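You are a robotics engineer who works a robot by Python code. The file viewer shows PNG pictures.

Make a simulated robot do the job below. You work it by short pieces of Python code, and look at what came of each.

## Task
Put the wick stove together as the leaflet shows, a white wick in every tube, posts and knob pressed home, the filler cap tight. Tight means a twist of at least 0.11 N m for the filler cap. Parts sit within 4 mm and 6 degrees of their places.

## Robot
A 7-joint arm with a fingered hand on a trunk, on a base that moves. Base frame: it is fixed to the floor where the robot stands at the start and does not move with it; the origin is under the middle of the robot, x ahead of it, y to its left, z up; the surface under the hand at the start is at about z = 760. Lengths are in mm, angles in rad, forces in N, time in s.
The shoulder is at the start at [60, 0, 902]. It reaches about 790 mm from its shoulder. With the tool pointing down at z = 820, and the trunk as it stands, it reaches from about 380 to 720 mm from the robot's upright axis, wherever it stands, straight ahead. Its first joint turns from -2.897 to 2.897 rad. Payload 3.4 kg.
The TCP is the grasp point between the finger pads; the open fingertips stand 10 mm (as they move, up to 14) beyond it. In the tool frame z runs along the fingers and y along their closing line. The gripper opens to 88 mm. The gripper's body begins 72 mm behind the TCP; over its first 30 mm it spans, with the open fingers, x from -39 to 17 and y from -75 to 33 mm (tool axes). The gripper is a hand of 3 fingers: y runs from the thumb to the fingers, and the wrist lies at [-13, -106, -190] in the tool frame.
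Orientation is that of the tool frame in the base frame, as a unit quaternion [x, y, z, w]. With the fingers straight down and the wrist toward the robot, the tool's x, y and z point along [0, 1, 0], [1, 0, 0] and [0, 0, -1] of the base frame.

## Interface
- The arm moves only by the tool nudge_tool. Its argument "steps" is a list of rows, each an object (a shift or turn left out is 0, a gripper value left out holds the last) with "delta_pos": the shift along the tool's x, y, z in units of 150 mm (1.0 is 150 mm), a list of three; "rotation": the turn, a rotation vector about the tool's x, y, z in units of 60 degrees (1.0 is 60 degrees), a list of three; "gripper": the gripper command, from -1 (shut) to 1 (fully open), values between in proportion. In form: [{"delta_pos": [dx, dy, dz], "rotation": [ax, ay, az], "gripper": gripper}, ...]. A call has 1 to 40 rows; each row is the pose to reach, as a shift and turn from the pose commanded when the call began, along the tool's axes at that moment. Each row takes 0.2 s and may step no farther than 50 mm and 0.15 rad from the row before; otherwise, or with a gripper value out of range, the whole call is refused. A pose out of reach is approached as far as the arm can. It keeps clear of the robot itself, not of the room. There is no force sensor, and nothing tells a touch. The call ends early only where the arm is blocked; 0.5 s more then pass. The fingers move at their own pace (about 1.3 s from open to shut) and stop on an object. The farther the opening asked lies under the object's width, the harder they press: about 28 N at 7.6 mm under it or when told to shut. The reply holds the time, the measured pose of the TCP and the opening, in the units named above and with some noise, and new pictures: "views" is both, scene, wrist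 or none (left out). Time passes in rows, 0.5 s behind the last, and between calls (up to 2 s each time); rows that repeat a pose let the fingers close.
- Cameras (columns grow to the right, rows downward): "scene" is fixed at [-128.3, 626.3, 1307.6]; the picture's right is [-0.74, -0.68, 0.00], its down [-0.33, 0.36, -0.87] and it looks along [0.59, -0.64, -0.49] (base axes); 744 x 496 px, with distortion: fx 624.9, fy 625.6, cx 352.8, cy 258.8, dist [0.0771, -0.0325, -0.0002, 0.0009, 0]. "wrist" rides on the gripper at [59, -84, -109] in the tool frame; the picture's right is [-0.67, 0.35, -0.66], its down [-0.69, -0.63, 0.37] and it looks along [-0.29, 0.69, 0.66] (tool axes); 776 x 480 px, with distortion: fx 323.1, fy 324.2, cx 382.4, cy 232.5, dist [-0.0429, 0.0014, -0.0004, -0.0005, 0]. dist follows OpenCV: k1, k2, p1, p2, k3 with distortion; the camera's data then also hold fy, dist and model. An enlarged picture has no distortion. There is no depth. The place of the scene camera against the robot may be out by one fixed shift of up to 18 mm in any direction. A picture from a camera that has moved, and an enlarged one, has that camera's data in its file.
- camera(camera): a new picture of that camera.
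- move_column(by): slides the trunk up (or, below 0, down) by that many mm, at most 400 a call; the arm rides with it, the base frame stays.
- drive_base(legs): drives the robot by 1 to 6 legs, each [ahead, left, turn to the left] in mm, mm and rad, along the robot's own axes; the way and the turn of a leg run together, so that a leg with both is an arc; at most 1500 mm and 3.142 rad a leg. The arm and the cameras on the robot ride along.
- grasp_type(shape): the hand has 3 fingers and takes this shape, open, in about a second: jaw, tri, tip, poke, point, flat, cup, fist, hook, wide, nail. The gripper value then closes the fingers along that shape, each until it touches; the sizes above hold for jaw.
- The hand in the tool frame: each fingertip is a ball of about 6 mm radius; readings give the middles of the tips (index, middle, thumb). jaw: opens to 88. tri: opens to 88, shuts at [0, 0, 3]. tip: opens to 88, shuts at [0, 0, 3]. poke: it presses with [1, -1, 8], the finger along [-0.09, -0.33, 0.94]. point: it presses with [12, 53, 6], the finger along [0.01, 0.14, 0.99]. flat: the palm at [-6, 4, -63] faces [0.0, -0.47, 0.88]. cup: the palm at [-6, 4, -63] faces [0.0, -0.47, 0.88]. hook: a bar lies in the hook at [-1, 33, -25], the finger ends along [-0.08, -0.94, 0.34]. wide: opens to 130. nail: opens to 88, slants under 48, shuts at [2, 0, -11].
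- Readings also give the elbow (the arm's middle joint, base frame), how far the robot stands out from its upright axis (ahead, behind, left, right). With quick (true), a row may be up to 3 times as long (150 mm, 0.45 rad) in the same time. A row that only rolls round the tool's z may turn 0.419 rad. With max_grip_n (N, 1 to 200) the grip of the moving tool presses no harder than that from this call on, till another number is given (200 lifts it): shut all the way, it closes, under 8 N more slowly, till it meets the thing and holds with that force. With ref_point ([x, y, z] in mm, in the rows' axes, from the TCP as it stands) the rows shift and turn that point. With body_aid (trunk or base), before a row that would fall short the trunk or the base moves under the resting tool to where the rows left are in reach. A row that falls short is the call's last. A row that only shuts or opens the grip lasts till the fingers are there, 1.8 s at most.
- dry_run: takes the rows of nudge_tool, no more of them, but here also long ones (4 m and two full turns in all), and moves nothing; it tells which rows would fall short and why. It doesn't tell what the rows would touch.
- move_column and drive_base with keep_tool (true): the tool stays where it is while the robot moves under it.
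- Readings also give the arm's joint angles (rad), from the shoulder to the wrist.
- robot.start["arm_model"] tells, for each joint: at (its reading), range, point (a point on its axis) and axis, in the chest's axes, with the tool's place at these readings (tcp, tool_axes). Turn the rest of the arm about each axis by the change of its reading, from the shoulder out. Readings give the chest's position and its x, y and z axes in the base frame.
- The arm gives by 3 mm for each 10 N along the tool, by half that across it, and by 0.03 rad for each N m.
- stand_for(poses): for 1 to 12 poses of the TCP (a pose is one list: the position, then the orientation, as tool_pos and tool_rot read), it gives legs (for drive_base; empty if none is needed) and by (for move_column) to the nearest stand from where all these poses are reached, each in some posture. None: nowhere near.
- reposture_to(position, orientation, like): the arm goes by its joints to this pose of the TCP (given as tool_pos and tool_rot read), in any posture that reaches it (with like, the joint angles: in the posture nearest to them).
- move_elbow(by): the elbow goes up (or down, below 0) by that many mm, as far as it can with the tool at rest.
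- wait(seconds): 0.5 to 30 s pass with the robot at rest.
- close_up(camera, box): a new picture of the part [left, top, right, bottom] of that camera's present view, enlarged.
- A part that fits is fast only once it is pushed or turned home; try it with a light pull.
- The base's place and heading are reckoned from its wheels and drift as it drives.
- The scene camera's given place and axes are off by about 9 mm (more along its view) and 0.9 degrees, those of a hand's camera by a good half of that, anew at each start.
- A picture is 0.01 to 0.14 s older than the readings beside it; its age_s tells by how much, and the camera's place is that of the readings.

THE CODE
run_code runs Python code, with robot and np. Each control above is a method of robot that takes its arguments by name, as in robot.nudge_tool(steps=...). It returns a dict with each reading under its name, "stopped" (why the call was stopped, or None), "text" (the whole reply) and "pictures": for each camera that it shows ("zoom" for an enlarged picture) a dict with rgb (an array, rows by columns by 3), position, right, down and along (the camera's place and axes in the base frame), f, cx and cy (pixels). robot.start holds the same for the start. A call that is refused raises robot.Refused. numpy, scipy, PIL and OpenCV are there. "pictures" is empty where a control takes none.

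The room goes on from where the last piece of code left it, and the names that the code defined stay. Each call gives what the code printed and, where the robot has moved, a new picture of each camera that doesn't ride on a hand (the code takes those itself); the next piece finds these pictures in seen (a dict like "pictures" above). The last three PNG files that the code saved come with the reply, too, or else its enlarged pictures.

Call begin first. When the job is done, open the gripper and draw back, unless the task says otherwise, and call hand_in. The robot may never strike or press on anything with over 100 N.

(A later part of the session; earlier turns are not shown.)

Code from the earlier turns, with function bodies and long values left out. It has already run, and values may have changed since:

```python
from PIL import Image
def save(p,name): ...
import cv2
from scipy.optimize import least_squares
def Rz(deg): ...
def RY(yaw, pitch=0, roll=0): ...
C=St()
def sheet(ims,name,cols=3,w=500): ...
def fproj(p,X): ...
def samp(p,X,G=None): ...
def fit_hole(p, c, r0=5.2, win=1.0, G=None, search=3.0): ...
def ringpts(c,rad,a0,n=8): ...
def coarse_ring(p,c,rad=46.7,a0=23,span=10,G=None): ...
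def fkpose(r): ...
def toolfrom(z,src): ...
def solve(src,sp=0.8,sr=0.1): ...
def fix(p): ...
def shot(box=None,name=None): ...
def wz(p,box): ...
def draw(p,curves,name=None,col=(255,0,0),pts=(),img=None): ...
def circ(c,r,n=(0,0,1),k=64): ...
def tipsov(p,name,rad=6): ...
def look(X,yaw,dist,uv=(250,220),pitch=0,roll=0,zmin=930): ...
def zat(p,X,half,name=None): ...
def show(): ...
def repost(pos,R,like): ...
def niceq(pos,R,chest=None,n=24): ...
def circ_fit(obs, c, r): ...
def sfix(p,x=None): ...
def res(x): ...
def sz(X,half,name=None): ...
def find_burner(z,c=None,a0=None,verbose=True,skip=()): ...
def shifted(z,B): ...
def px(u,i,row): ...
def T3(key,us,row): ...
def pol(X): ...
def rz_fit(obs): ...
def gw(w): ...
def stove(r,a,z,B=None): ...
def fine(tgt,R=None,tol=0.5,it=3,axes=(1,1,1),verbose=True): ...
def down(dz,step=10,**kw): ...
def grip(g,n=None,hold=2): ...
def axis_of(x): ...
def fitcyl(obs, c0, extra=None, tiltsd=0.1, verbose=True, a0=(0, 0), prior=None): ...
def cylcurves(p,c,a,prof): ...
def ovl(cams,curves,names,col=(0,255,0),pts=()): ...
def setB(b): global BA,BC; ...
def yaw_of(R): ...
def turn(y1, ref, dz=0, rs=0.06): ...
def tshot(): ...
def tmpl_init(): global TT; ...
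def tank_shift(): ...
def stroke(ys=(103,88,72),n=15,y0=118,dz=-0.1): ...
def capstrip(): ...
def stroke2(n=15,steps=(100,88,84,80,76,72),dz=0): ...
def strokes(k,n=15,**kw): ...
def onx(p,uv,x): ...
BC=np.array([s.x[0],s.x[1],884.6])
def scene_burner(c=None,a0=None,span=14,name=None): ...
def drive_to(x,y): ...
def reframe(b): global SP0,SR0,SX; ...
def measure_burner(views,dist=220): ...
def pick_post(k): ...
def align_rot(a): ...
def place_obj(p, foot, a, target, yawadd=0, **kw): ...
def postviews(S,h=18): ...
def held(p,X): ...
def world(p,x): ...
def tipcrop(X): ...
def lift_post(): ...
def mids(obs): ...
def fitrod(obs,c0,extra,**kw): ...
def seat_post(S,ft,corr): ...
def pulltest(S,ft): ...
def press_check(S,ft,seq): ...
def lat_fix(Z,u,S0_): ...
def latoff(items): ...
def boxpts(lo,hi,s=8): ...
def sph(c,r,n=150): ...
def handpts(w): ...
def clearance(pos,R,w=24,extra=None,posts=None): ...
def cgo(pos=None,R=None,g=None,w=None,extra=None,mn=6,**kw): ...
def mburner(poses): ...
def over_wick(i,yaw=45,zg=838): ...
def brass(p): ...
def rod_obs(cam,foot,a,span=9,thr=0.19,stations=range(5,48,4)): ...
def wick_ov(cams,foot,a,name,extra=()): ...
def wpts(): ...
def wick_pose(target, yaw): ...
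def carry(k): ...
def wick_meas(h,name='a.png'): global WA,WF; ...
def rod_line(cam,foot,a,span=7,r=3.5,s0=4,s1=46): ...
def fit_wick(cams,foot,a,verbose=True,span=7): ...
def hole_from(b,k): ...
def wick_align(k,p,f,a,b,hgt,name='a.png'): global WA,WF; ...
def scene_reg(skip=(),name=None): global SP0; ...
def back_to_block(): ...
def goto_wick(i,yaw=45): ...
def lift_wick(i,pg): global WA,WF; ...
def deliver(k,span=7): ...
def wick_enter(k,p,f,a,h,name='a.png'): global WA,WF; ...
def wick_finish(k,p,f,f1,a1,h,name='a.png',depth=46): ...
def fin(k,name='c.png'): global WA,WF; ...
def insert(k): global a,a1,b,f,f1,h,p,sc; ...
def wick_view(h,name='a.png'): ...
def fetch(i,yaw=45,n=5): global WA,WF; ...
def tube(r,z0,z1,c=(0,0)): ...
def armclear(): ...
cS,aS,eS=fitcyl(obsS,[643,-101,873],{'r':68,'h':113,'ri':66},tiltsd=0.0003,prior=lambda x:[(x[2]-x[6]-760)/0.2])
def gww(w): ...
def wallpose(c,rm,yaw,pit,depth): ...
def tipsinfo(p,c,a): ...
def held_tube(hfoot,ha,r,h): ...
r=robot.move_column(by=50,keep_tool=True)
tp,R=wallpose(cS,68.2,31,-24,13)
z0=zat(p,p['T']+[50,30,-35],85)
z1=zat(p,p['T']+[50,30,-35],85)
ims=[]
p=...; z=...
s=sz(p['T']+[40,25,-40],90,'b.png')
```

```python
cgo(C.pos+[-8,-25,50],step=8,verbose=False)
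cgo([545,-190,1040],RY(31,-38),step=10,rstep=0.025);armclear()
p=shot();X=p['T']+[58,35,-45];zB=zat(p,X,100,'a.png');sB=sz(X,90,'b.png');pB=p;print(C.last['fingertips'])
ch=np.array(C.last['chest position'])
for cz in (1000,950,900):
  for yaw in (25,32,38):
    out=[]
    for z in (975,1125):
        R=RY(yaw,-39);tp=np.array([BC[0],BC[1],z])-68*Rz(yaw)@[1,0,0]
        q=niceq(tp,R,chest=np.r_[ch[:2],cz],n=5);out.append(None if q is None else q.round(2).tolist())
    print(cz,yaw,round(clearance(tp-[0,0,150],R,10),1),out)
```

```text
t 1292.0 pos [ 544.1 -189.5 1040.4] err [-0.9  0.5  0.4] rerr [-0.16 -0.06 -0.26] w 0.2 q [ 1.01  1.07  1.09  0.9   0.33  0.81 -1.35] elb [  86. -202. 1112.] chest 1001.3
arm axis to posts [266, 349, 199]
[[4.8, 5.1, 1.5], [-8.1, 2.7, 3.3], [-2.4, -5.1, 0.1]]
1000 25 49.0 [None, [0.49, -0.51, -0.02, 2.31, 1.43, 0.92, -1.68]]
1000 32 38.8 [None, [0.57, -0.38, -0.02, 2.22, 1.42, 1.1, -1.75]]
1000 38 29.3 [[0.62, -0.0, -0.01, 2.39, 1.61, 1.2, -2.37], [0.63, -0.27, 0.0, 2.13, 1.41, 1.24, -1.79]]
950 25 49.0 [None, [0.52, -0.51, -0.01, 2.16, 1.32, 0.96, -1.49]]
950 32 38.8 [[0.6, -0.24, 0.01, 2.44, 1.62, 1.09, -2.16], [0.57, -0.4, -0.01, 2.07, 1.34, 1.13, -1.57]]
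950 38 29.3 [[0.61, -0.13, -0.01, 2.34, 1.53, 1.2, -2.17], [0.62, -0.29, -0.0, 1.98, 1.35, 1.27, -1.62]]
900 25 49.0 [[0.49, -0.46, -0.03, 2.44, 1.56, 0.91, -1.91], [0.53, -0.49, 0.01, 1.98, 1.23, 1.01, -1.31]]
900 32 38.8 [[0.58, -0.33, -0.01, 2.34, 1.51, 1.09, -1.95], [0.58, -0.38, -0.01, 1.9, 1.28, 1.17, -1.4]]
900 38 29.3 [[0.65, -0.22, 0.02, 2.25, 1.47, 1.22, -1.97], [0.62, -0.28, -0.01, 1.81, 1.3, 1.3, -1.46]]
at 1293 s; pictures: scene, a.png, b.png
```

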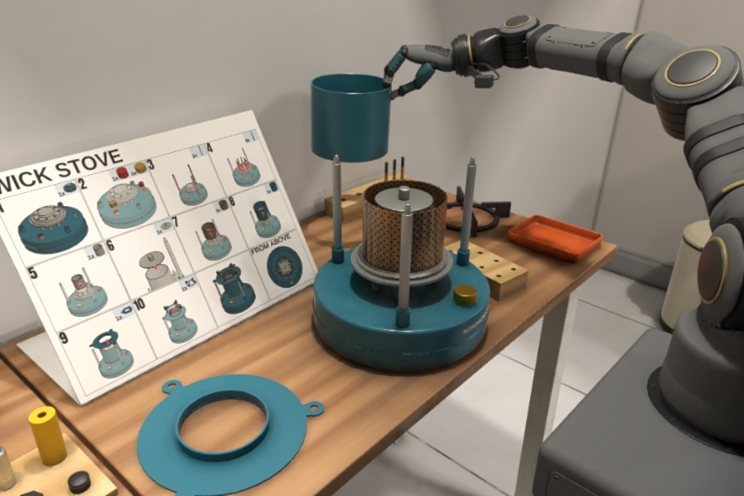

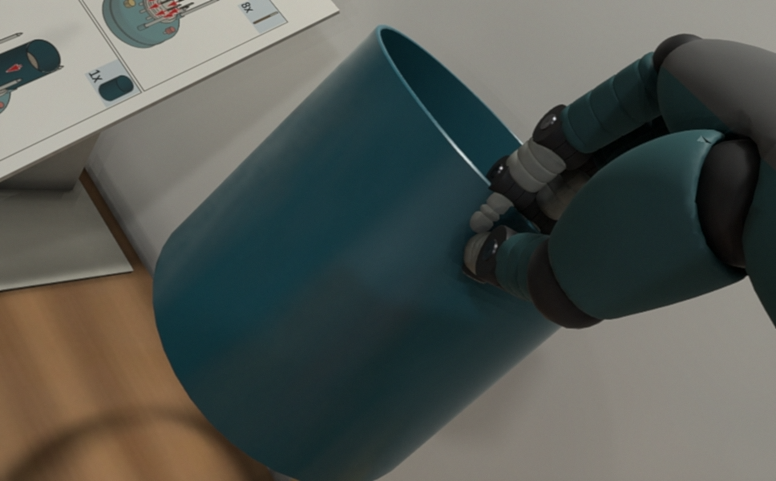

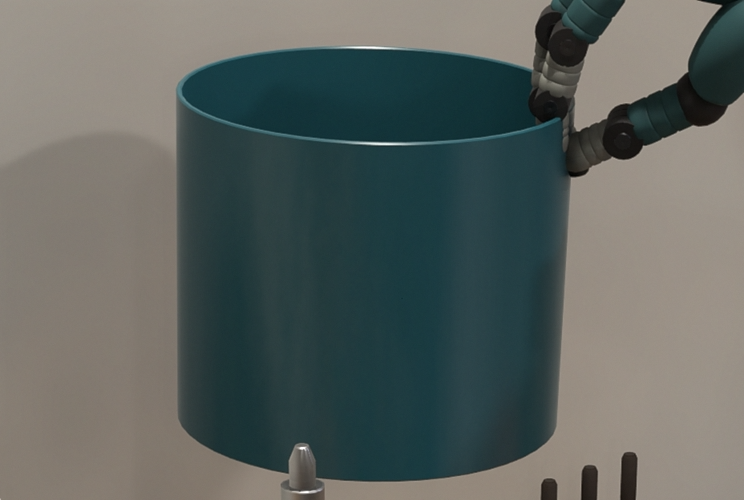

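```python
hF=pB['TR'].T@(68*Rz(31)@[1,0,0]+[0,0,-106]);haB=pB['TR'].T@[0,0,1.]
EX=held_tube(hF,haB,69,116)
cgo([510,-175,1135],extra=EX,step=12,verbose=False)
cgo([400,-100,1135],extra=EX,step=12,verbose=False)
r=robot.move_column(by=-95,keep_tool=True);C.last=r;print(r['stopped']);show()
R=RY(32,-38)
cgo(np.array([BC[0],BC[1],1029])-R@hF,R,extra=EX,step=12)
cgo(C.pos-[0,0,42],extra=EX,step=10);armclear()
p=shot(name='c.png');X=world(p,hF)+[0,0,45];zB=zat(p,X,105,'a.png');sB=sz(X,95,'b.png');pB=p;print(C.last['fingertips'])
```

```text
None
t 1300.3 pos [ 399.8  -98.3 1135.5] err [-0.2  1.7  0.5] rerr [-0.07 -0.11 -0.24] w 0.1 q [ 1.77  0.47  1.66  1.43  0.57  0.84 -1.09] elb [ -58. -138. 1139.] chest 906.8
t 1302.9 pos [ 301.9  -36.2 1135.1] err [0.81 0.43 0.1 ] rerr [ 0.05 -0.27 -0.16] w 0.4 q [ 2.45  0.66  2.38  1.87  0.49  0.75 -0.96] elb [-160. -124. 1130.] chest 907.7
t 1304.3 pos [ 299.   -35.2 1093.6] err [-2.09  1.43  0.6 ] rerr [ 0.05 -0.19  0.02] w 0.3 q [ 2.43  0.73  2.34  2.02  0.48  0.65 -1.03] elb [-167. -138. 1116.] chest 907.7
arm axis to posts [282, 222, 166]
[[8.4, 3.3, 2.8], [-7.8, 1.8, 3.2], [-1.3, -5.2, 1.1]]
at 1305 s; pictures: scene, c.png, a.png, b.png
```

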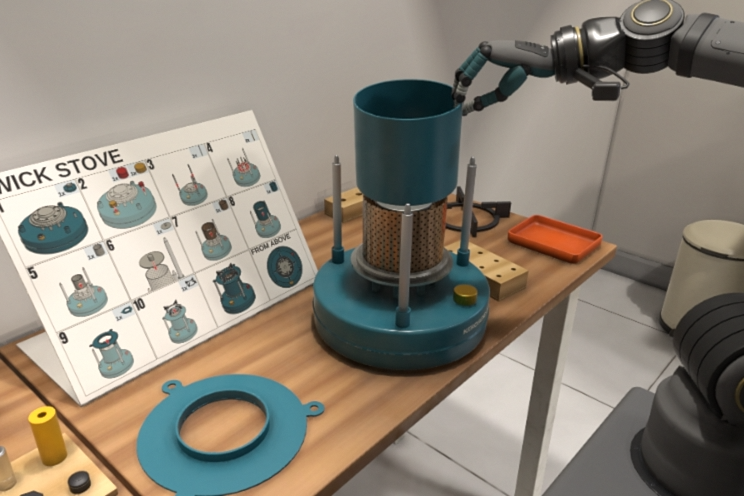

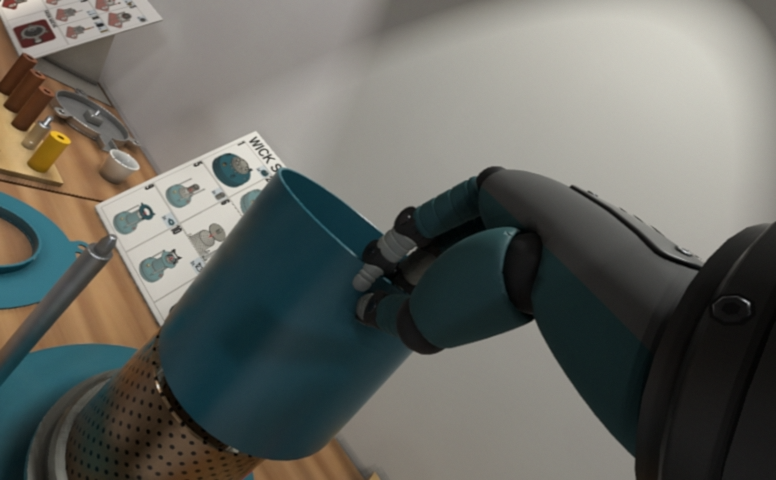

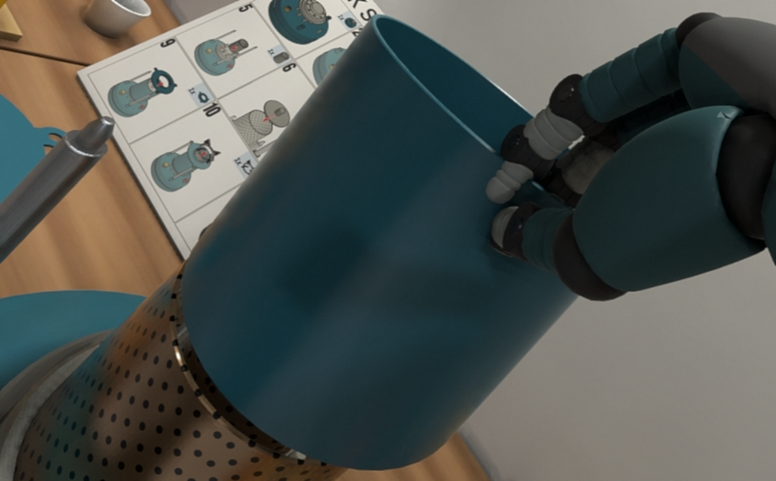

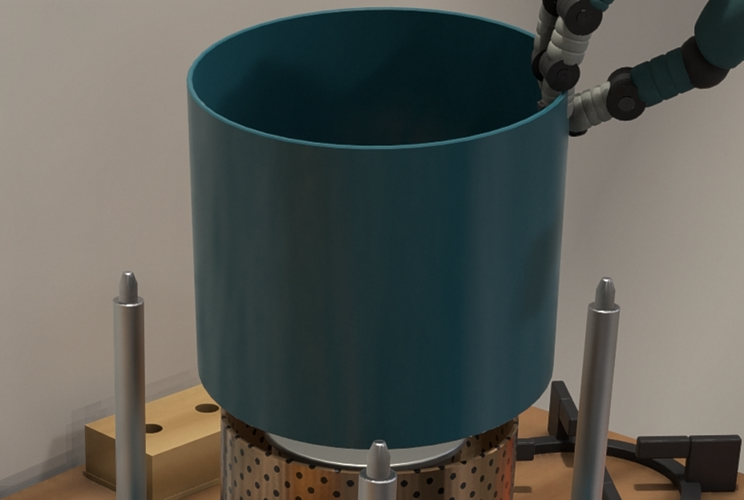

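```python
obs=[(zB,'c',0,'r',[(371,22),(381,14),(410,27),(460,58),(520,106),(385,55),(425,101),(480,148)]),
(zB,'c','h','r',[(182,290),(190,340),(218,388),(270,436),(330,465),(380,470),(420,462)]),(zB,'s',0,'r',[(330,78),(240,190),(470,415),(560,317)]),
(sB,'c',0,'r',[(187,78),(212,42),(280,16),(380,7),(470,15),(525,31),(215,118),(290,143),(380,149),(470,141),(535,120)]),(sB,'s',0,'r',[(190,160),(197,340),(566,180),(556,340)]),
(sB,'c','h','r',[(220,408),(280,436),(340,447),(420,446),(490,430),(540,398)])]
c,a,e=fitcyl(obs,world(pB,hF)+[0,0,116],{'r':69,'h':116},tiltsd=0.3)
foot=c-a*e[1];print('foot',foot,held(pB,foot),hF);tipsinfo(pB,c,a)
cv=[circ(c,e[0],a),circ(foot,e[0],a),circ([BC[0],BC[1],966.5],57.8)]
ovl([zB,sB],cv,['a.png','b.png'],pts=[stove(111.4,t,1003.5) for t in (0,120,240)])
```

```text
top [ 357.24    3.49 1100.66] tilt deg [-3.06  5.71] {'r': np.float64(68.75), 'h': np.float64(115.72)} rms mm 0.48 max 1.37
foot [363.37  -7.97 985.67] [-10.58 -12.83 127.65] [  0.29 -11.68 125.39]
depth 6.6 radius 65.6
depth 9.7 radius 66.8
depth 11.7 radius 73.0
at 1305 s; pictures: a.png, b.png
```

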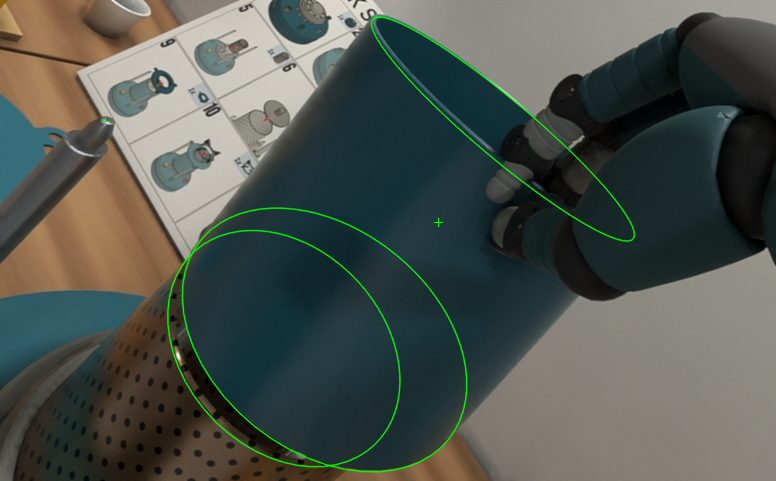

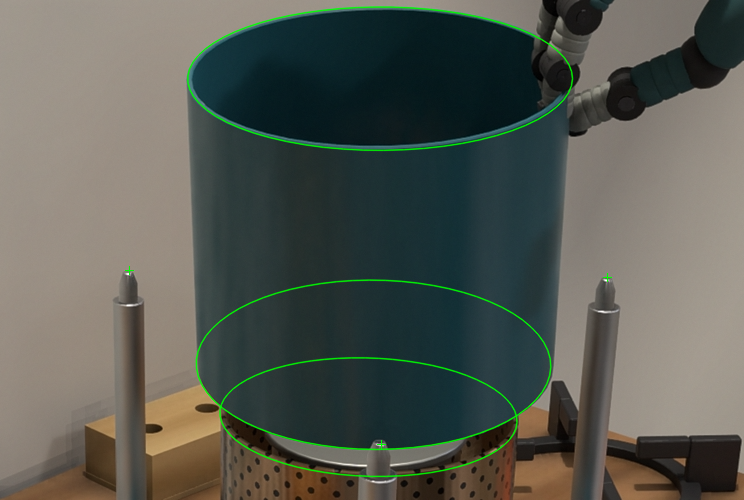

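```python
hF=held(pB,foot);haB=pB['TR'].T@a;hS=e[1];rS=e[0]
print(place_obj(pB,foot,a,[BC[0],BC[1],980],step=6,rstep=0.025) is not None)
p=shot();s=sz(world(p,hF)+[0,0,45],95);z=zat(p,world(p,hF)+[0,0,45],105)
ft=world(p,hF);a_=p['TR']@haB;print(ft,a_,p['r']['fingertips'])
cv=[circ(ft+a_*hS,rS,a_),circ(ft,rS,a_),circ([BC[0],BC[1],966.5],57.8)]
ovl([z,s],cv,['a.png','b.png']);zB,sB,pB=z,s,p
```

```text
t 1306.2 pos [ 301.4  -38.2 1087.5] err [-0.68  1.57  0.18] rerr [-0.12  0.12  0.19] w 0.1 q [ 2.39  0.73  2.28  2.01  0.52  0.68 -0.99] elb [-163. -144. 1115.] chest 907.7
True
[359.57  -0.91 979.68] [0. 0. 1.] [[1.9, 3.9, 1.7], [-8.6, 0.9, 2.3], [-1.2, -5.4, 1.3]]
at 1307 s; pictures: scene, a.png, b.png
```

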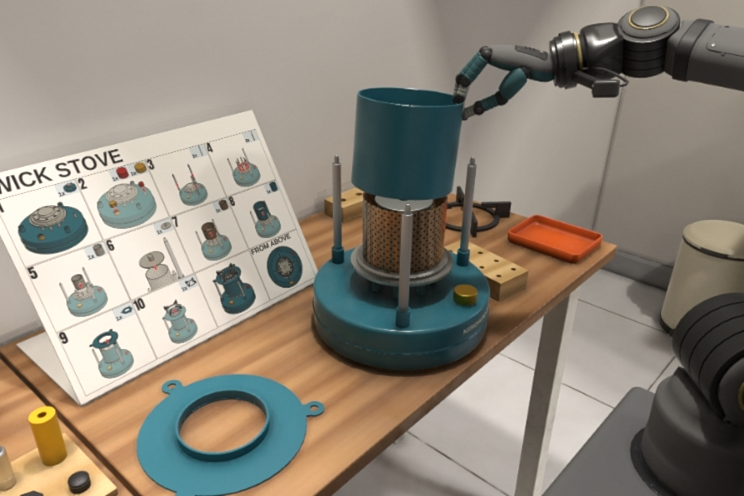

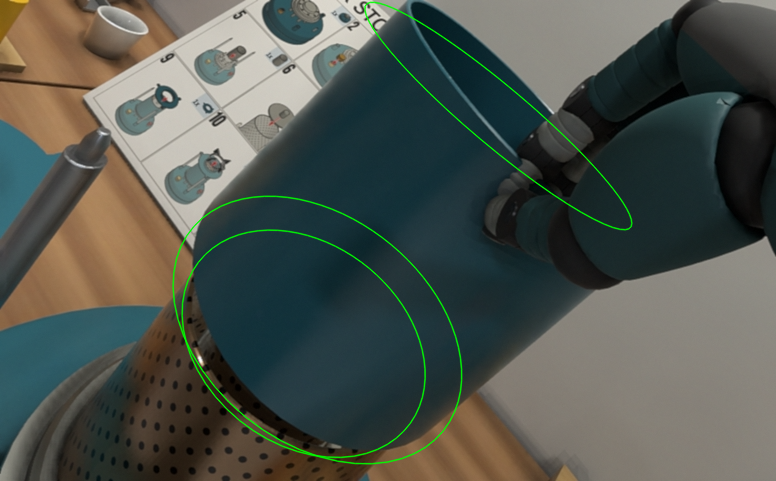

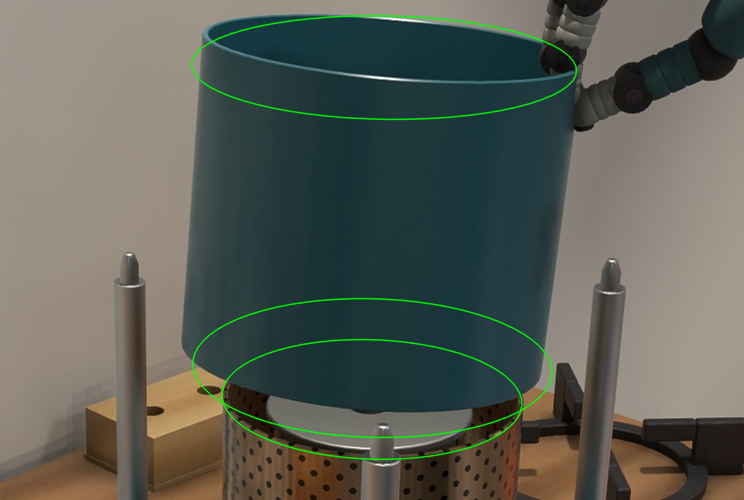

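```python
ims=[];ser=[]
for i in range(6):
    r=robot.close_up(camera='scene',box=[310,70,505,200]);s=sfix(r['pictures']['zoom']);ims.append(s['rgb']);ser.append(s);print(r.get('t'),r.get('fingertips'))
sheet(ims,'a.png',3,440)
p=shot();z=zat(p,world(p,hF)+[0,0,50],110,'b.png');s=sz(world(p,hF)+[0,0,50],95,'c.png');zB,sB,pB=z,s,p;print(p['r']['fingertips'],p['r']['t'])
```

```text
None None
None None
None None
None None
None None
None None
[[3.0, 4.1, 1.6], [-8.0, 0.1, 2.2], [0.7, -5.4, 2.2]] 1307.2
at 1307 s; pictures: scene, a.png, b.png, c.png
```

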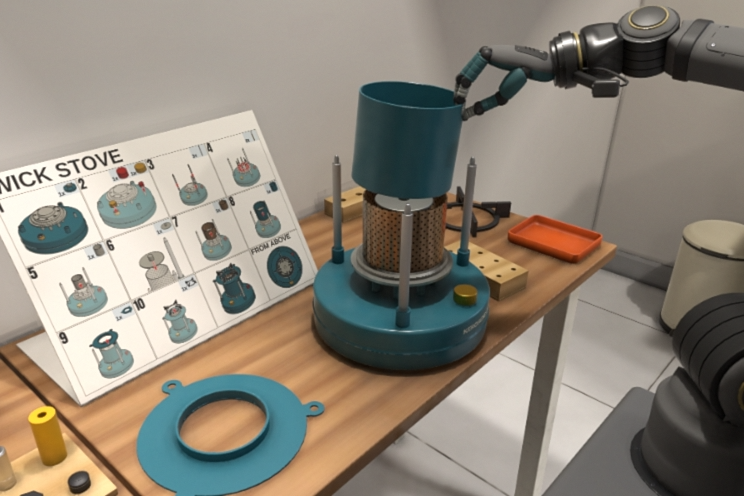

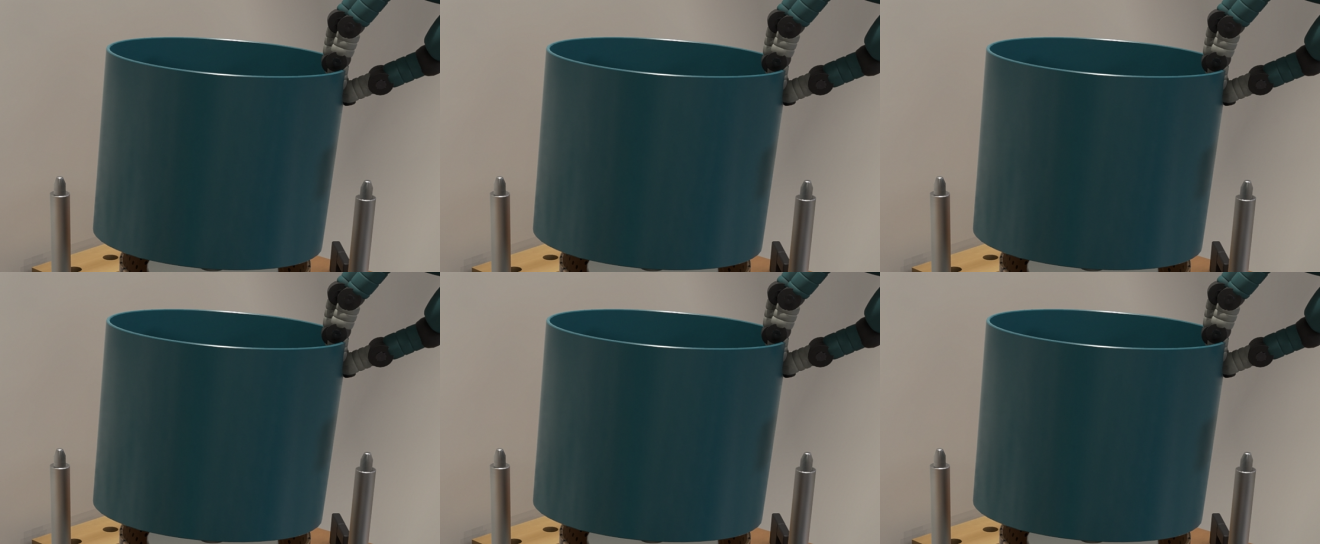

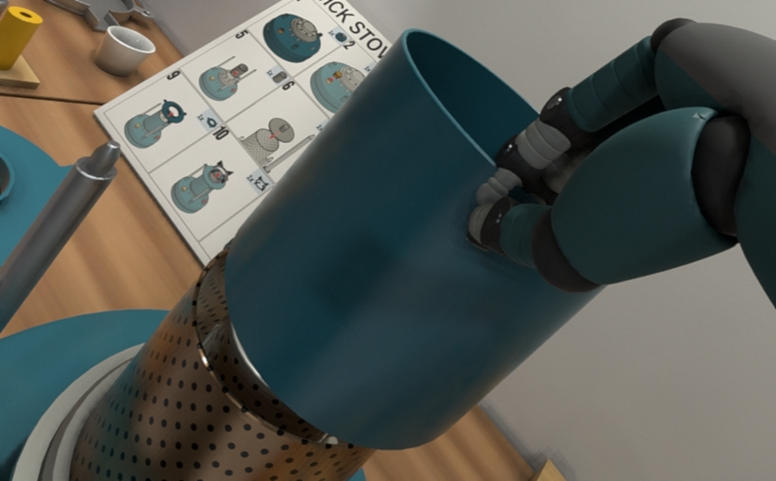

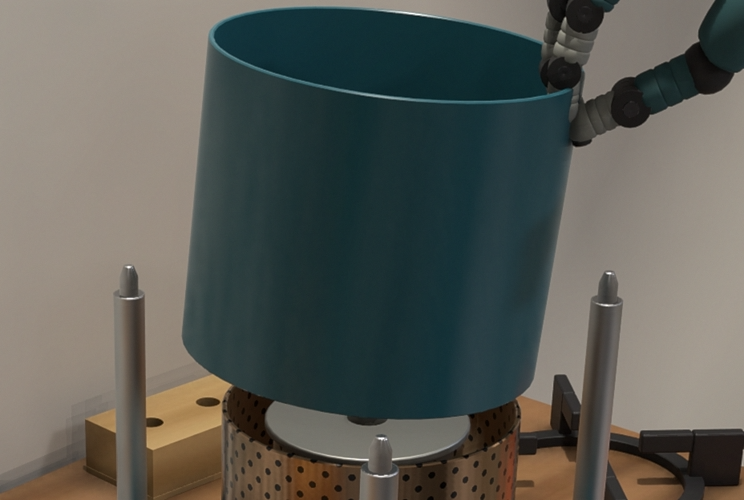

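```python
from scipy.spatial import ConvexHull
def teal_mask(rgb):
    f=cv2.GaussianBlur(rgb.astype(np.float32),(0,0),1.0)
    return ((f[...,2]-f[...,0])/(f.sum(2)+25)>0.03)
def hull_sd(p,c,a,r,h,uv):
    P=np.vstack([fproj(p,circ(c,r,a,72)),fproj(p,circ(c-a*h,r,a,72))]);H=ConvexHull(P).equations
    return (uv@H[:,:2].T+H[:,2]).max(1)
def outline(p,c,a,r,h,excl,band=60):
    m=teal_mask(p['rgb']).astype(np.uint8);m=cv2.morphologyEx(m,cv2.MORPH_CLOSE,np.ones((5,5),np.uint8))
    n,lab=cv2.connectedComponents(m);u=fproj(p,c-a*h*0.6)[0].astype(int);m=(lab==lab[u[1],u[0]]).astype(np.uint8)
    ct=max(cv2.findContours(m,cv2.RETR_EXTERNAL,cv2.CHAIN_APPROX_NONE)[0],key=len)[::6,0].astype(float)
    k=(ct[:,0]>2)&(ct[:,1]>2)&(ct[:,0]<m.shape[1]-3)&(ct[:,1]<m.shape[0]-3)&~excl(ct)&(np.abs(hull_sd(p,c,a,r,h,ct))<band)
    return ct[k]
def autoshell(p,z,s,c0,a0,r=68.8,h=115.8):
    ts=fproj(s,p['T'])[0];tz=fproj(z,p['T'])[0]
    o1=outline(s,c0,a0,r,h,lambda u:(u[:,0]>ts[0]-70)&(u[:,1]<ts[1]+45))
    o2=outline(z,c0,a0,r,h,lambda u:(u[:,0]>tz[0]-55)&(u[:,1]<tz[1]+130))
    k1=np.linalg.norm(c0-s['position'])/s['f'];k2=np.linalg.norm(c0-a0*50-z['position'])/z['f']
    def res(x):
        a=axis_of(x);return np.r_[(hull_sd(s,x[:3],a,r,h,o1)+0.5)*k1,(hull_sd(z,x[:3],a,r,h,o2)+0.5)*k2]
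    f=least_squares(res,np.r_[c0,a0[:2]/a0[2]],loss='cauchy',f_scale=0.5,x_scale=[1,1,1,.01,.01])
    return f.x[:3],axis_of(f.x),np.median(np.abs(f.fun)),(o1,o2)
def msh(p=None,names=None,c0=None):
    p=shot() if p is None else p;ft=world(p,hF);a0=p['TR']@haB;X=ft+a0*50
    z=zat(p,X,115);s=sz(X,100)
    c,a,q,o=autoshell(p,z,s,ft+a0*115.8,a0)
    print('t',p['r']['t'],'top',c.round(1),'foot',(c-a*115.8).round(1),'tilt',np.degrees(a[:2]).round(1),'med %.2f'%q,p['r']['fingertips'])
    if names:
        for cam,n,oo in zip((z,s),names,o[::-1]):
            im=draw(cam,[circ(c,68.8,a),circ(c-a*115.8,68.8,a)],None,(0,255,0))
            for u in oo:cv2.circle(im,(int(u[0]),int(u[1])),1,(255,0,0))
            Image.fromarray(im).save(n)
    return p,c,a
c,a,q,o=autoshell(pB,zB,sB,world(pB,hF)+[0,0,116],np.array([0,0,1.]));print(c,c-a*115.8,np.degrees(a[:2]),q);tipsinfo(pB,c,a)
for i in range(4):
    p,c,a=msh(names=['a.png','b.png'] if i==3 else None)
tipsinfo(p,c,a)
```

```text
[ 365.76  -16.64 1100.24] [372.35  -8.64 984.91] [-3.26 -3.96] 0.9142949748259175
depth 5.6 radius 64.9
depth 9.2 radius 65.9
depth 11.5 radius 71.9
t 1307.7 top [ 364.   -12.9 1100.1] foot [371.2  -6.4 984.8] tilt [-3.6 -3.2] med 0.77 [[3.4, 4.1, 2.0], [-8.0, 0.1, 2.2], [0.7, -5.4, 2.2]]
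t 1308.2 top [ 364.4  -20.5 1104.3] foot [377.1  -9.6 989.7] tilt [-6.3 -5.4] med 1.11 [[6.7, 3.1, 2.1], [-7.3, -0.3, 1.4], [1.4, -6.4, 2.1]]
t 1308.8 top [ 367.9  -26.5 1102.5] foot [382.  -21.7 987.6] tilt [-7.  -2.4] med 0.73 [[6.1, 4.3, 1.7], [-7.9, -0.7, 2.1], [-0.2, -6.7, 2.0]]
t 1309.3 top [ 361.9   -4.1 1098.7] foot [366.9  -6.7 983. ] tilt [-2.5  1.3] med 0.91 [[5.9, 3.8, 2.7], [-7.8, 1.9, 2.5], [-1.3, -5.2, 2.6]]
depth 7.6 radius 65.5
depth 10.6 radius 66.8
depth 13.9 radius 72.3
at 1309 s; pictures: scene, a.png, b.png
```

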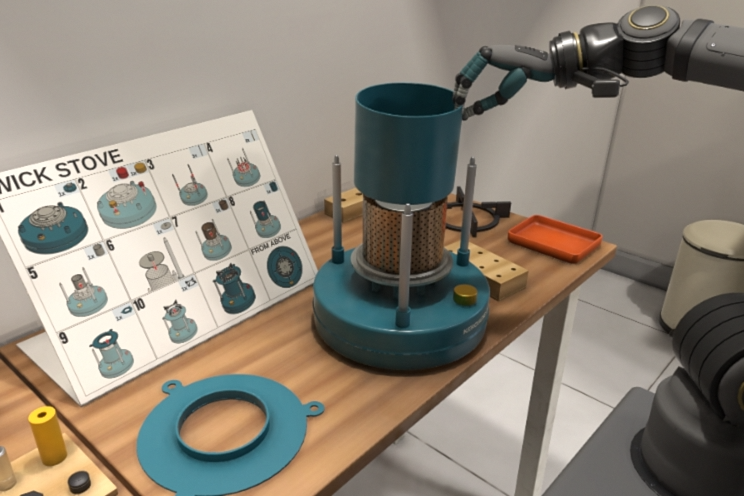

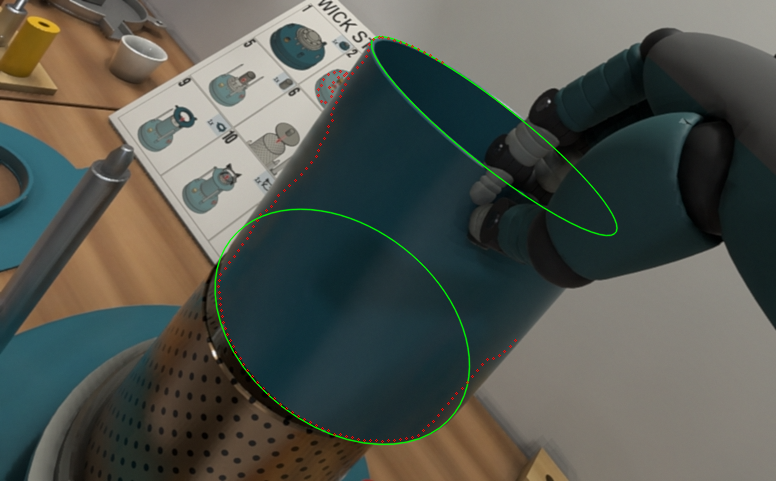

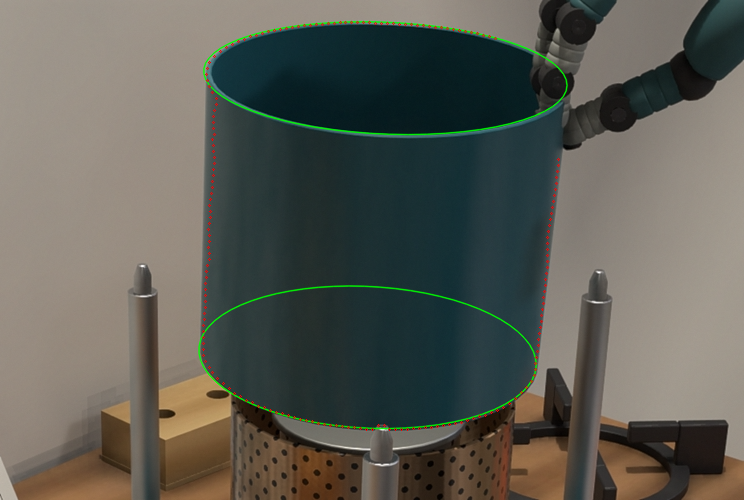

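```python
foot=np.array([372.5,-9.5,986.]);a=np.array([-np.radians(4.3),-np.radians(2.3),1]);a/=np.linalg.norm(a)
hF=held(p,foot);haB=p['TR'].T@a
place_obj(p,foot,a,[BC[0],BC[1],979],step=5,rstep=0.02,max_grip_n=19)
S=[]
for i in range(4):
    p,c,a=msh(names=['a.png','b.png'] if i==3 else None);S.append(np.r_[c-a*115.8,a])
tipsinfo(p,c,a);print(np.mean(S,0))
```

```text
t 1310.8 pos [ 295.7  -26.3 1087.1] err [-0.36  0.1   0.69] rerr [-0.11 -0.26  0.01] w 0.1 q [ 2.45  0.67  2.36  1.99  0.48  0.73 -0.89] elb [-163. -126. 1125.] chest 907.7
t 1311.3 top [ 353.5   14.2 1087.5] foot [348.9   0.3 972.6] tilt [2.3 6.9] med 0.82 [[7.1, 4.1, 2.0], [-6.4, 1.9, 2.9], [-1.8, -4.8, 1.5]]
t 1311.8 top [ 354.5   12.5 1087.9] foot [348.8   1.5 972.8] tilt [2.8 5.5] med 0.88 [[6.5, 4.1, 2.2], [-6.4, 1.9, 2.9], [-1.8, -4.8, 1.5]]
t 1312.3 top [ 354.5   12.2 1087.8] foot [349.    1.2 972.7] tilt [2.7 5.4] med 0.82 [[6.5, 4.1, 2.2], [-6.4, 1.9, 2.9], [-1.8, -4.8, 1.5]]
t 1312.9 top [ 355.8   10.3 1088.3] foot [348.8   1.7 973.1] tilt [3.5 4.2] med 0.76 [[6.5, 4.1, 2.2], [-6.4, 1.9, 2.9], [-0.5, -4.7, 0.8]]
depth 5.5 radius 65.3
depth 9.4 radius 66.4
depth 11.0 radius 72.6
[348.88   1.2  972.79   0.05   0.1    0.99]
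at 1313 s; pictures: scene, a.png, b.png
```

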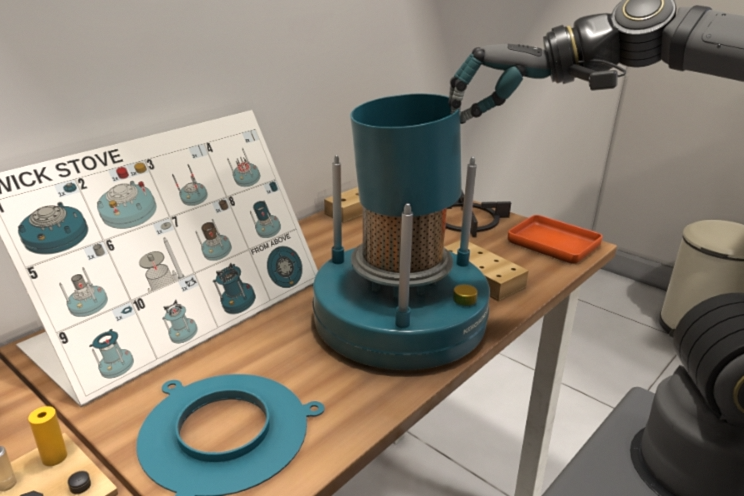

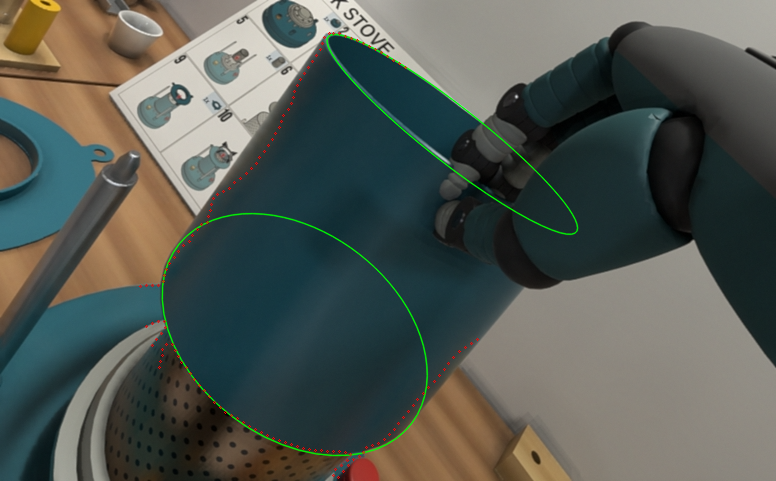

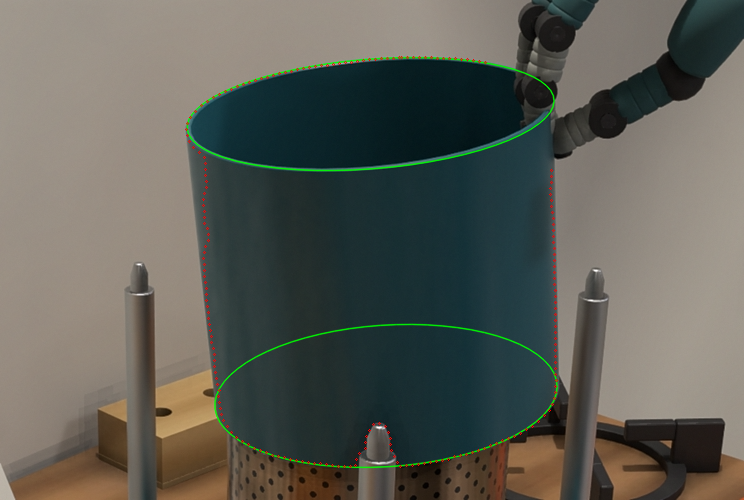

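```python
m=np.mean(S[1:],0);foot=m[:3];a=m[3:]/np.linalg.norm(m[3:])
hF=held(p,foot);haB=p['TR'].T@a
place_obj(p,foot,a,[BC[0],BC[1],975],step=4,rstep=0.015)
S=[]
for i in range(2):
    p,c,a=msh(names=['a.png','b.png']);S.append(np.r_[c-a*115.8,a])
m=np.mean(S,0);print(m)
if max(np.linalg.norm(s_[:2]-BC[:2]) for s_ in S)<6.5:
    down(35,step=6);S=[]
    for i in range(2):
        p,c,a=msh(names=['a.png','b.png']);S.append(np.r_[c-a*115.8,a])
tipsinfo(p,c,a)
```

```text
t 1314.6 pos [ 299.1  -36.  1082.7] err [-0.82  2.09 -0.07] rerr [-0.15  0.08  0.02] w 1.3 q [ 2.37  0.74  2.26  2.03  0.53  0.67 -0.97] elb [-165. -150. 1115.] chest 907.7
t 1315.1 top [ 359.3   -0.6 1089.9] foot [357.3  -0.2 974.1] tilt [ 1.  -0.2] med 0.70 [[6.5, 4.1, 2.2], [-6.4, 1.9, 2.9], [-0.5, -4.7, 0.8]]
t 1315.6 top [ 359.4   -0.6 1089.9] foot [357.3  -0.2 974.1] tilt [ 1.  -0.2] med 0.60 [[6.5, 4.1, 2.2], [-6.4, 1.9, 2.9], [-0.5, -4.7, 0.8]]
[357.3   -0.2  974.1    0.02  -0.     1.  ]
t 1317.3 pos [ 300.2  -38.  1048.3] err [0.28 0.09 0.53] rerr [-0.24 -0.    0.04] w 1.3 q [ 2.33  0.81  2.2   2.13  0.51  0.59 -1.04] elb [-166. -162. 1099.] chest 907.7
t 1317.8 top [ 359.3   -2.7 1055. ] foot [357.   -1.9 939.3] tilt [ 1.1 -0.4] med 1.43 [[6.5, 4.1, 2.2], [-6.4, 1.9, 2.9], [-0.5, -4.7, 0.8]]
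t 1318.3 top [ 360.1   -4.  1053.9] foot [358.5  -4.4 938.1] tilt [0.8 0.2] med 1.14 [[6.5, 4.1, 2.2], [-6.4, 1.9, 2.9], [-0.5, -4.7, 0.8]]
depth 4.3 radius 65.1
depth 8.3 radius 65.8
depth 9.9 radius 72.2
at 1318 s; pictures: scene, a.png, b.png
```

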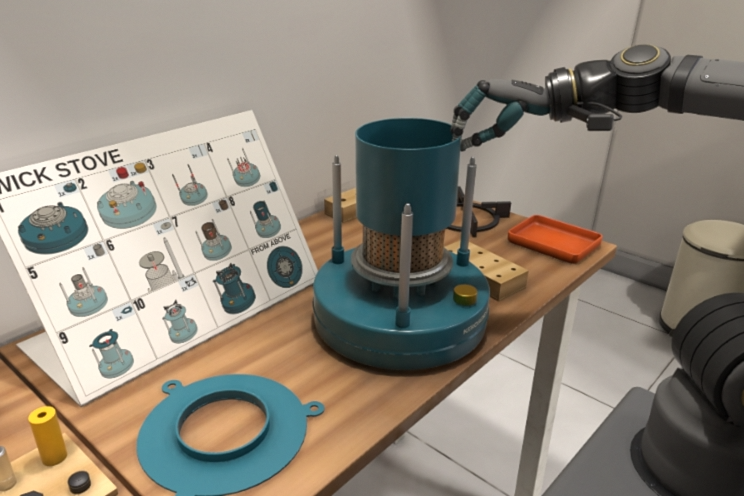

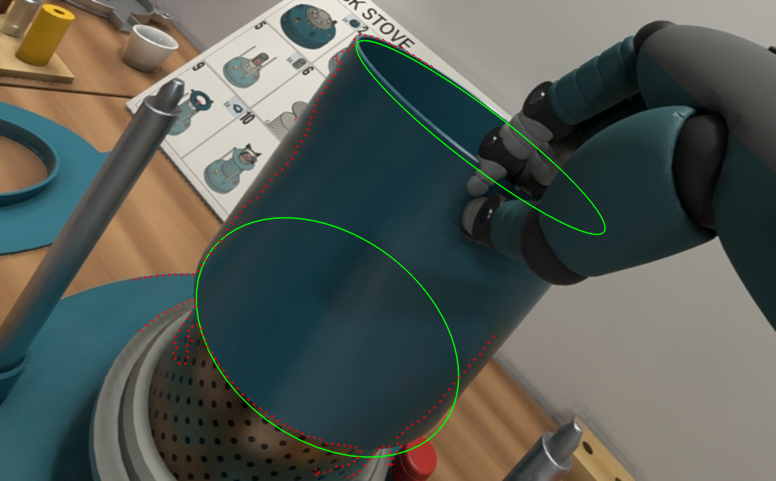

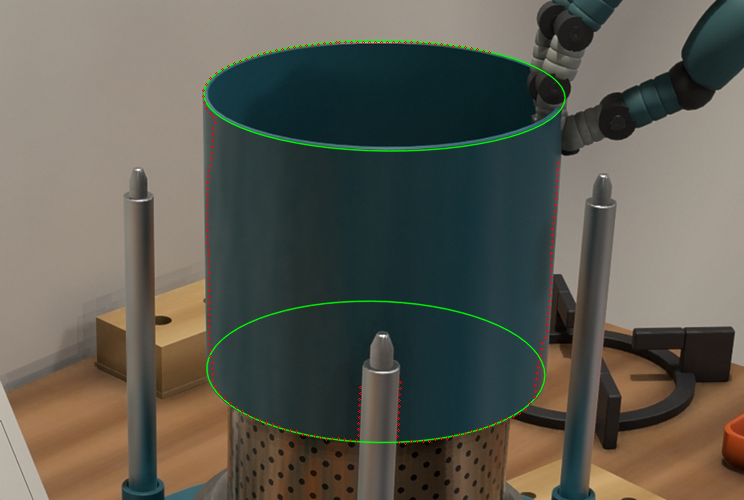

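```python
print(clearance(C.pos-[0,0,72],C.R,10))
cgo(C.pos+[0.5,0.8,-54],step=7);armclear()
p=shot(name='c.png');X=world(p,hF)+[0,0,40];zB=zat(p,X,115,'a.png');sB=sz(X,100,'b.png');pB=p;print(world(p,hF),p['r']['fingertips'])
```

```text
32.61136513012034
t 1320.6 pos [299.8 -36.5 994.6] err [-0.62  0.79  0.83] rerr [-0.2   0.05  0.17] w 0.2 q [ 2.26  0.9   2.08  2.27  0.49  0.48 -1.16] elb [-168. -186. 1084.] chest 907.7
arm axis to posts [243, 179, 81]
[358.31   0.3  886.12] [[8.2, 4.3, 1.7], [-6.5, 1.0, 1.7], [0.3, -6.8, 1.7]]
at 1321 s; pictures: scene, c.png, a.png, b.png
```

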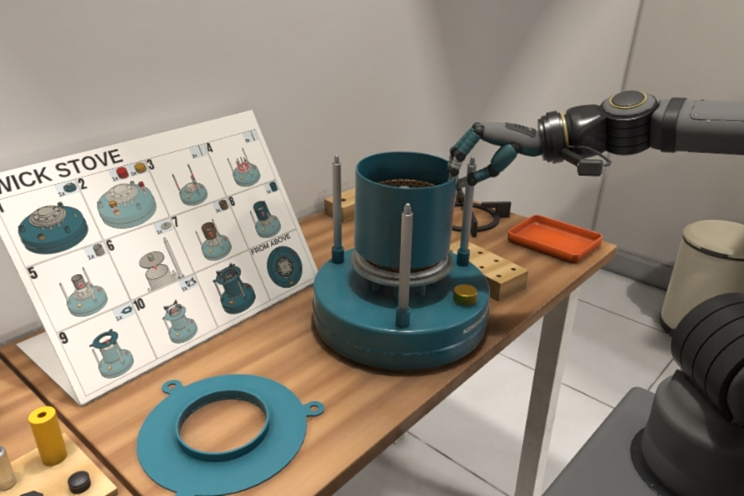

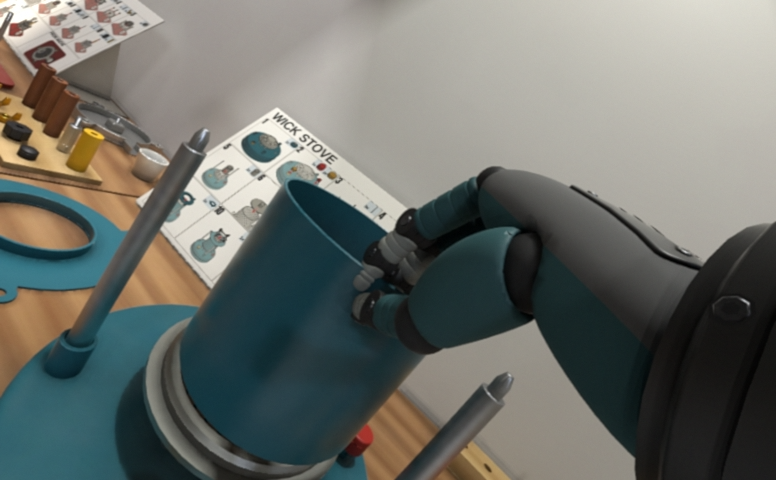

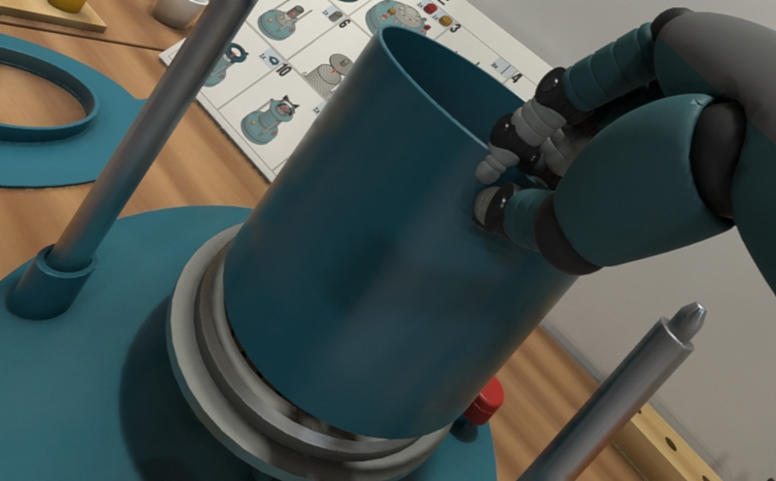

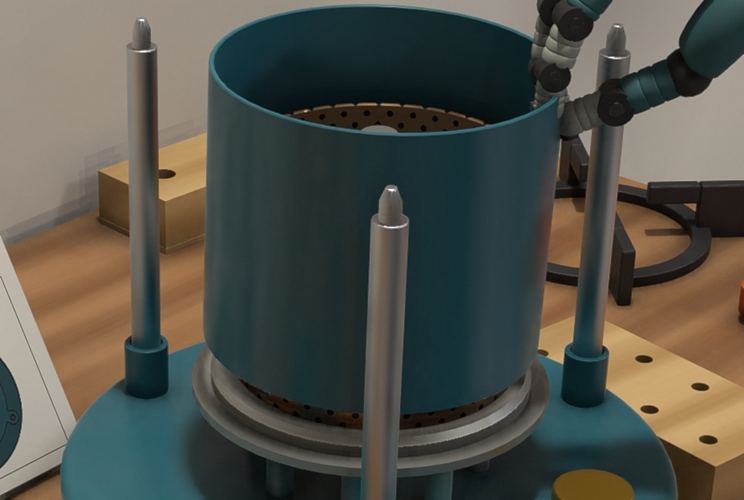

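```python
obs=[(zB,'c',0,68.8,[(378,33),(390,25),(420,33),(470,62),(520,98),(392,62),(430,105),(480,146)]),
(zB,'c',115.8,68.8,[(224,280),(230,325),(258,372),(305,412),(360,434),(405,438),(440,428)]),(zB,'s',0,68.8,[(330,97),(255,208),(480,397),(560,302)]),
(sB,'c',0,68.8,[(208,60),(230,30),(290,10),(360,5),(450,13),(520,34),(235,98),(300,124),(390,137),(480,131),(535,112)]),(sB,'s',0,68.8,[(207,130),(204,300),(554,170),(540,320)]),
(sB,'c',115.8,68.8,[(220,366),(270,396),(330,411),(420,414),(480,400),(525,372)])]
c,a,e=fitcyl(obs,world(pB,hF)+[0,0,116],tiltsd=0.3)
foot=c-a*115.8;print('foot',foot);tipsinfo(pB,c,a)
obsF=[(zB,'c',0,73.7,[(171,315),(180,275),(205,243),(178,362),(210,415),(265,463)]),(sB,'c',0,73.7,[(191,378),(205,415),(260,450),(330,465),(420,464),(490,445),(535,415),(549,385)])]
cF,_,_=fitcyl(obsF,[BC[0],BC[1],869],tiltsd=0.0003)
cv=[circ(c,68.8,a),circ(foot,68.8,a),circ(cF,73.7)]
ovl([zB,sB],cv,['a.png','b.png'])
```

```text
top [ 361.15   -4.61 1003.3 ] tilt deg [-1.31 -0.68] {} rms mm 0.57 max 1.84
foot [363.8   -3.23 887.53]
depth 4.0 radius 66.0
depth 8.4 radius 67.4
depth 11.9 radius 73.9
top [360.26   0.2  868.85] tilt deg [0. 0.] {} rms mm 0.63 max 1.42
at 1321 s; pictures: a.png, b.png
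```

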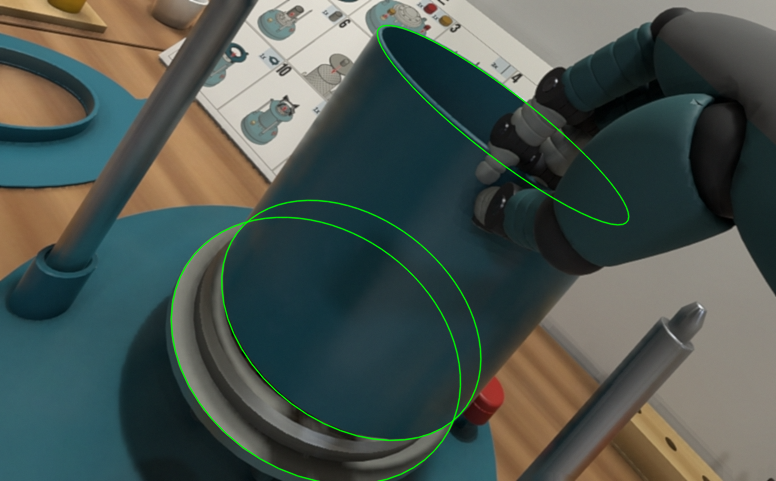

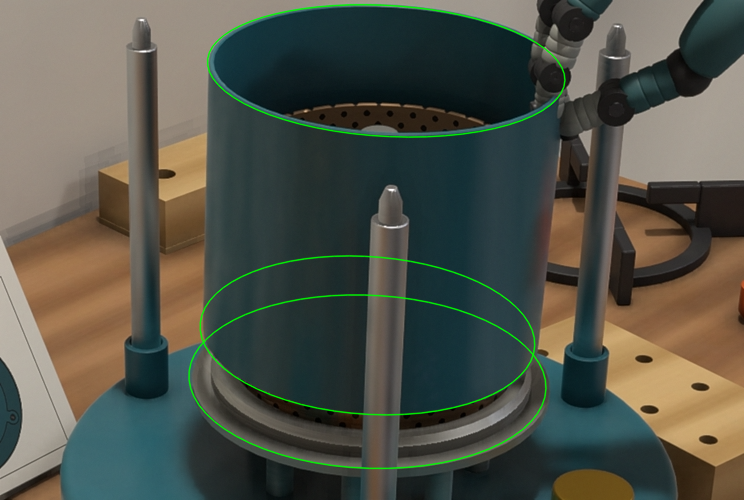

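```python
hF=held(pB,foot);haB=pB['TR'].T@a
place_obj(pB,foot,a,[cF[0]+0.3,cF[1]-0.5,880.5],step=3,rstep=0.01)
p=shot(name='c.png');X=world(p,hF)+[0,0,40];zB=zat(p,X,115);sB=sz(X,100);pB=p;print(world(p,hF),p['r']['fingertips'])
ft=world(p,hF);a_=p['TR']@haB
cv=[circ(ft+a_*115.8,68.8,a_),circ(ft,68.8,a_)]
ovl([zB,sB],cv,['a.png','b.png']);z=zat(p,[310,10,872],45,'c.png')
```

```text
t 1322.1 pos [299.9 -32.  987.5] err [ 0.24  1.06 -1.06] rerr [ 0.07 -0.1  -0.01] w 0.2 q [ 2.27  0.88  2.08  2.28  0.49  0.47 -1.15] elb [-170. -185. 1086.] chest 907.7
[360.97   0.4  878.77] [[8.2, 4.3, 1.7], [-6.4, 1.3, 3.3], [0.3, -6.8, 1.7]]
at 1323 s; pictures: scene, a.png, b.png, c.png
```

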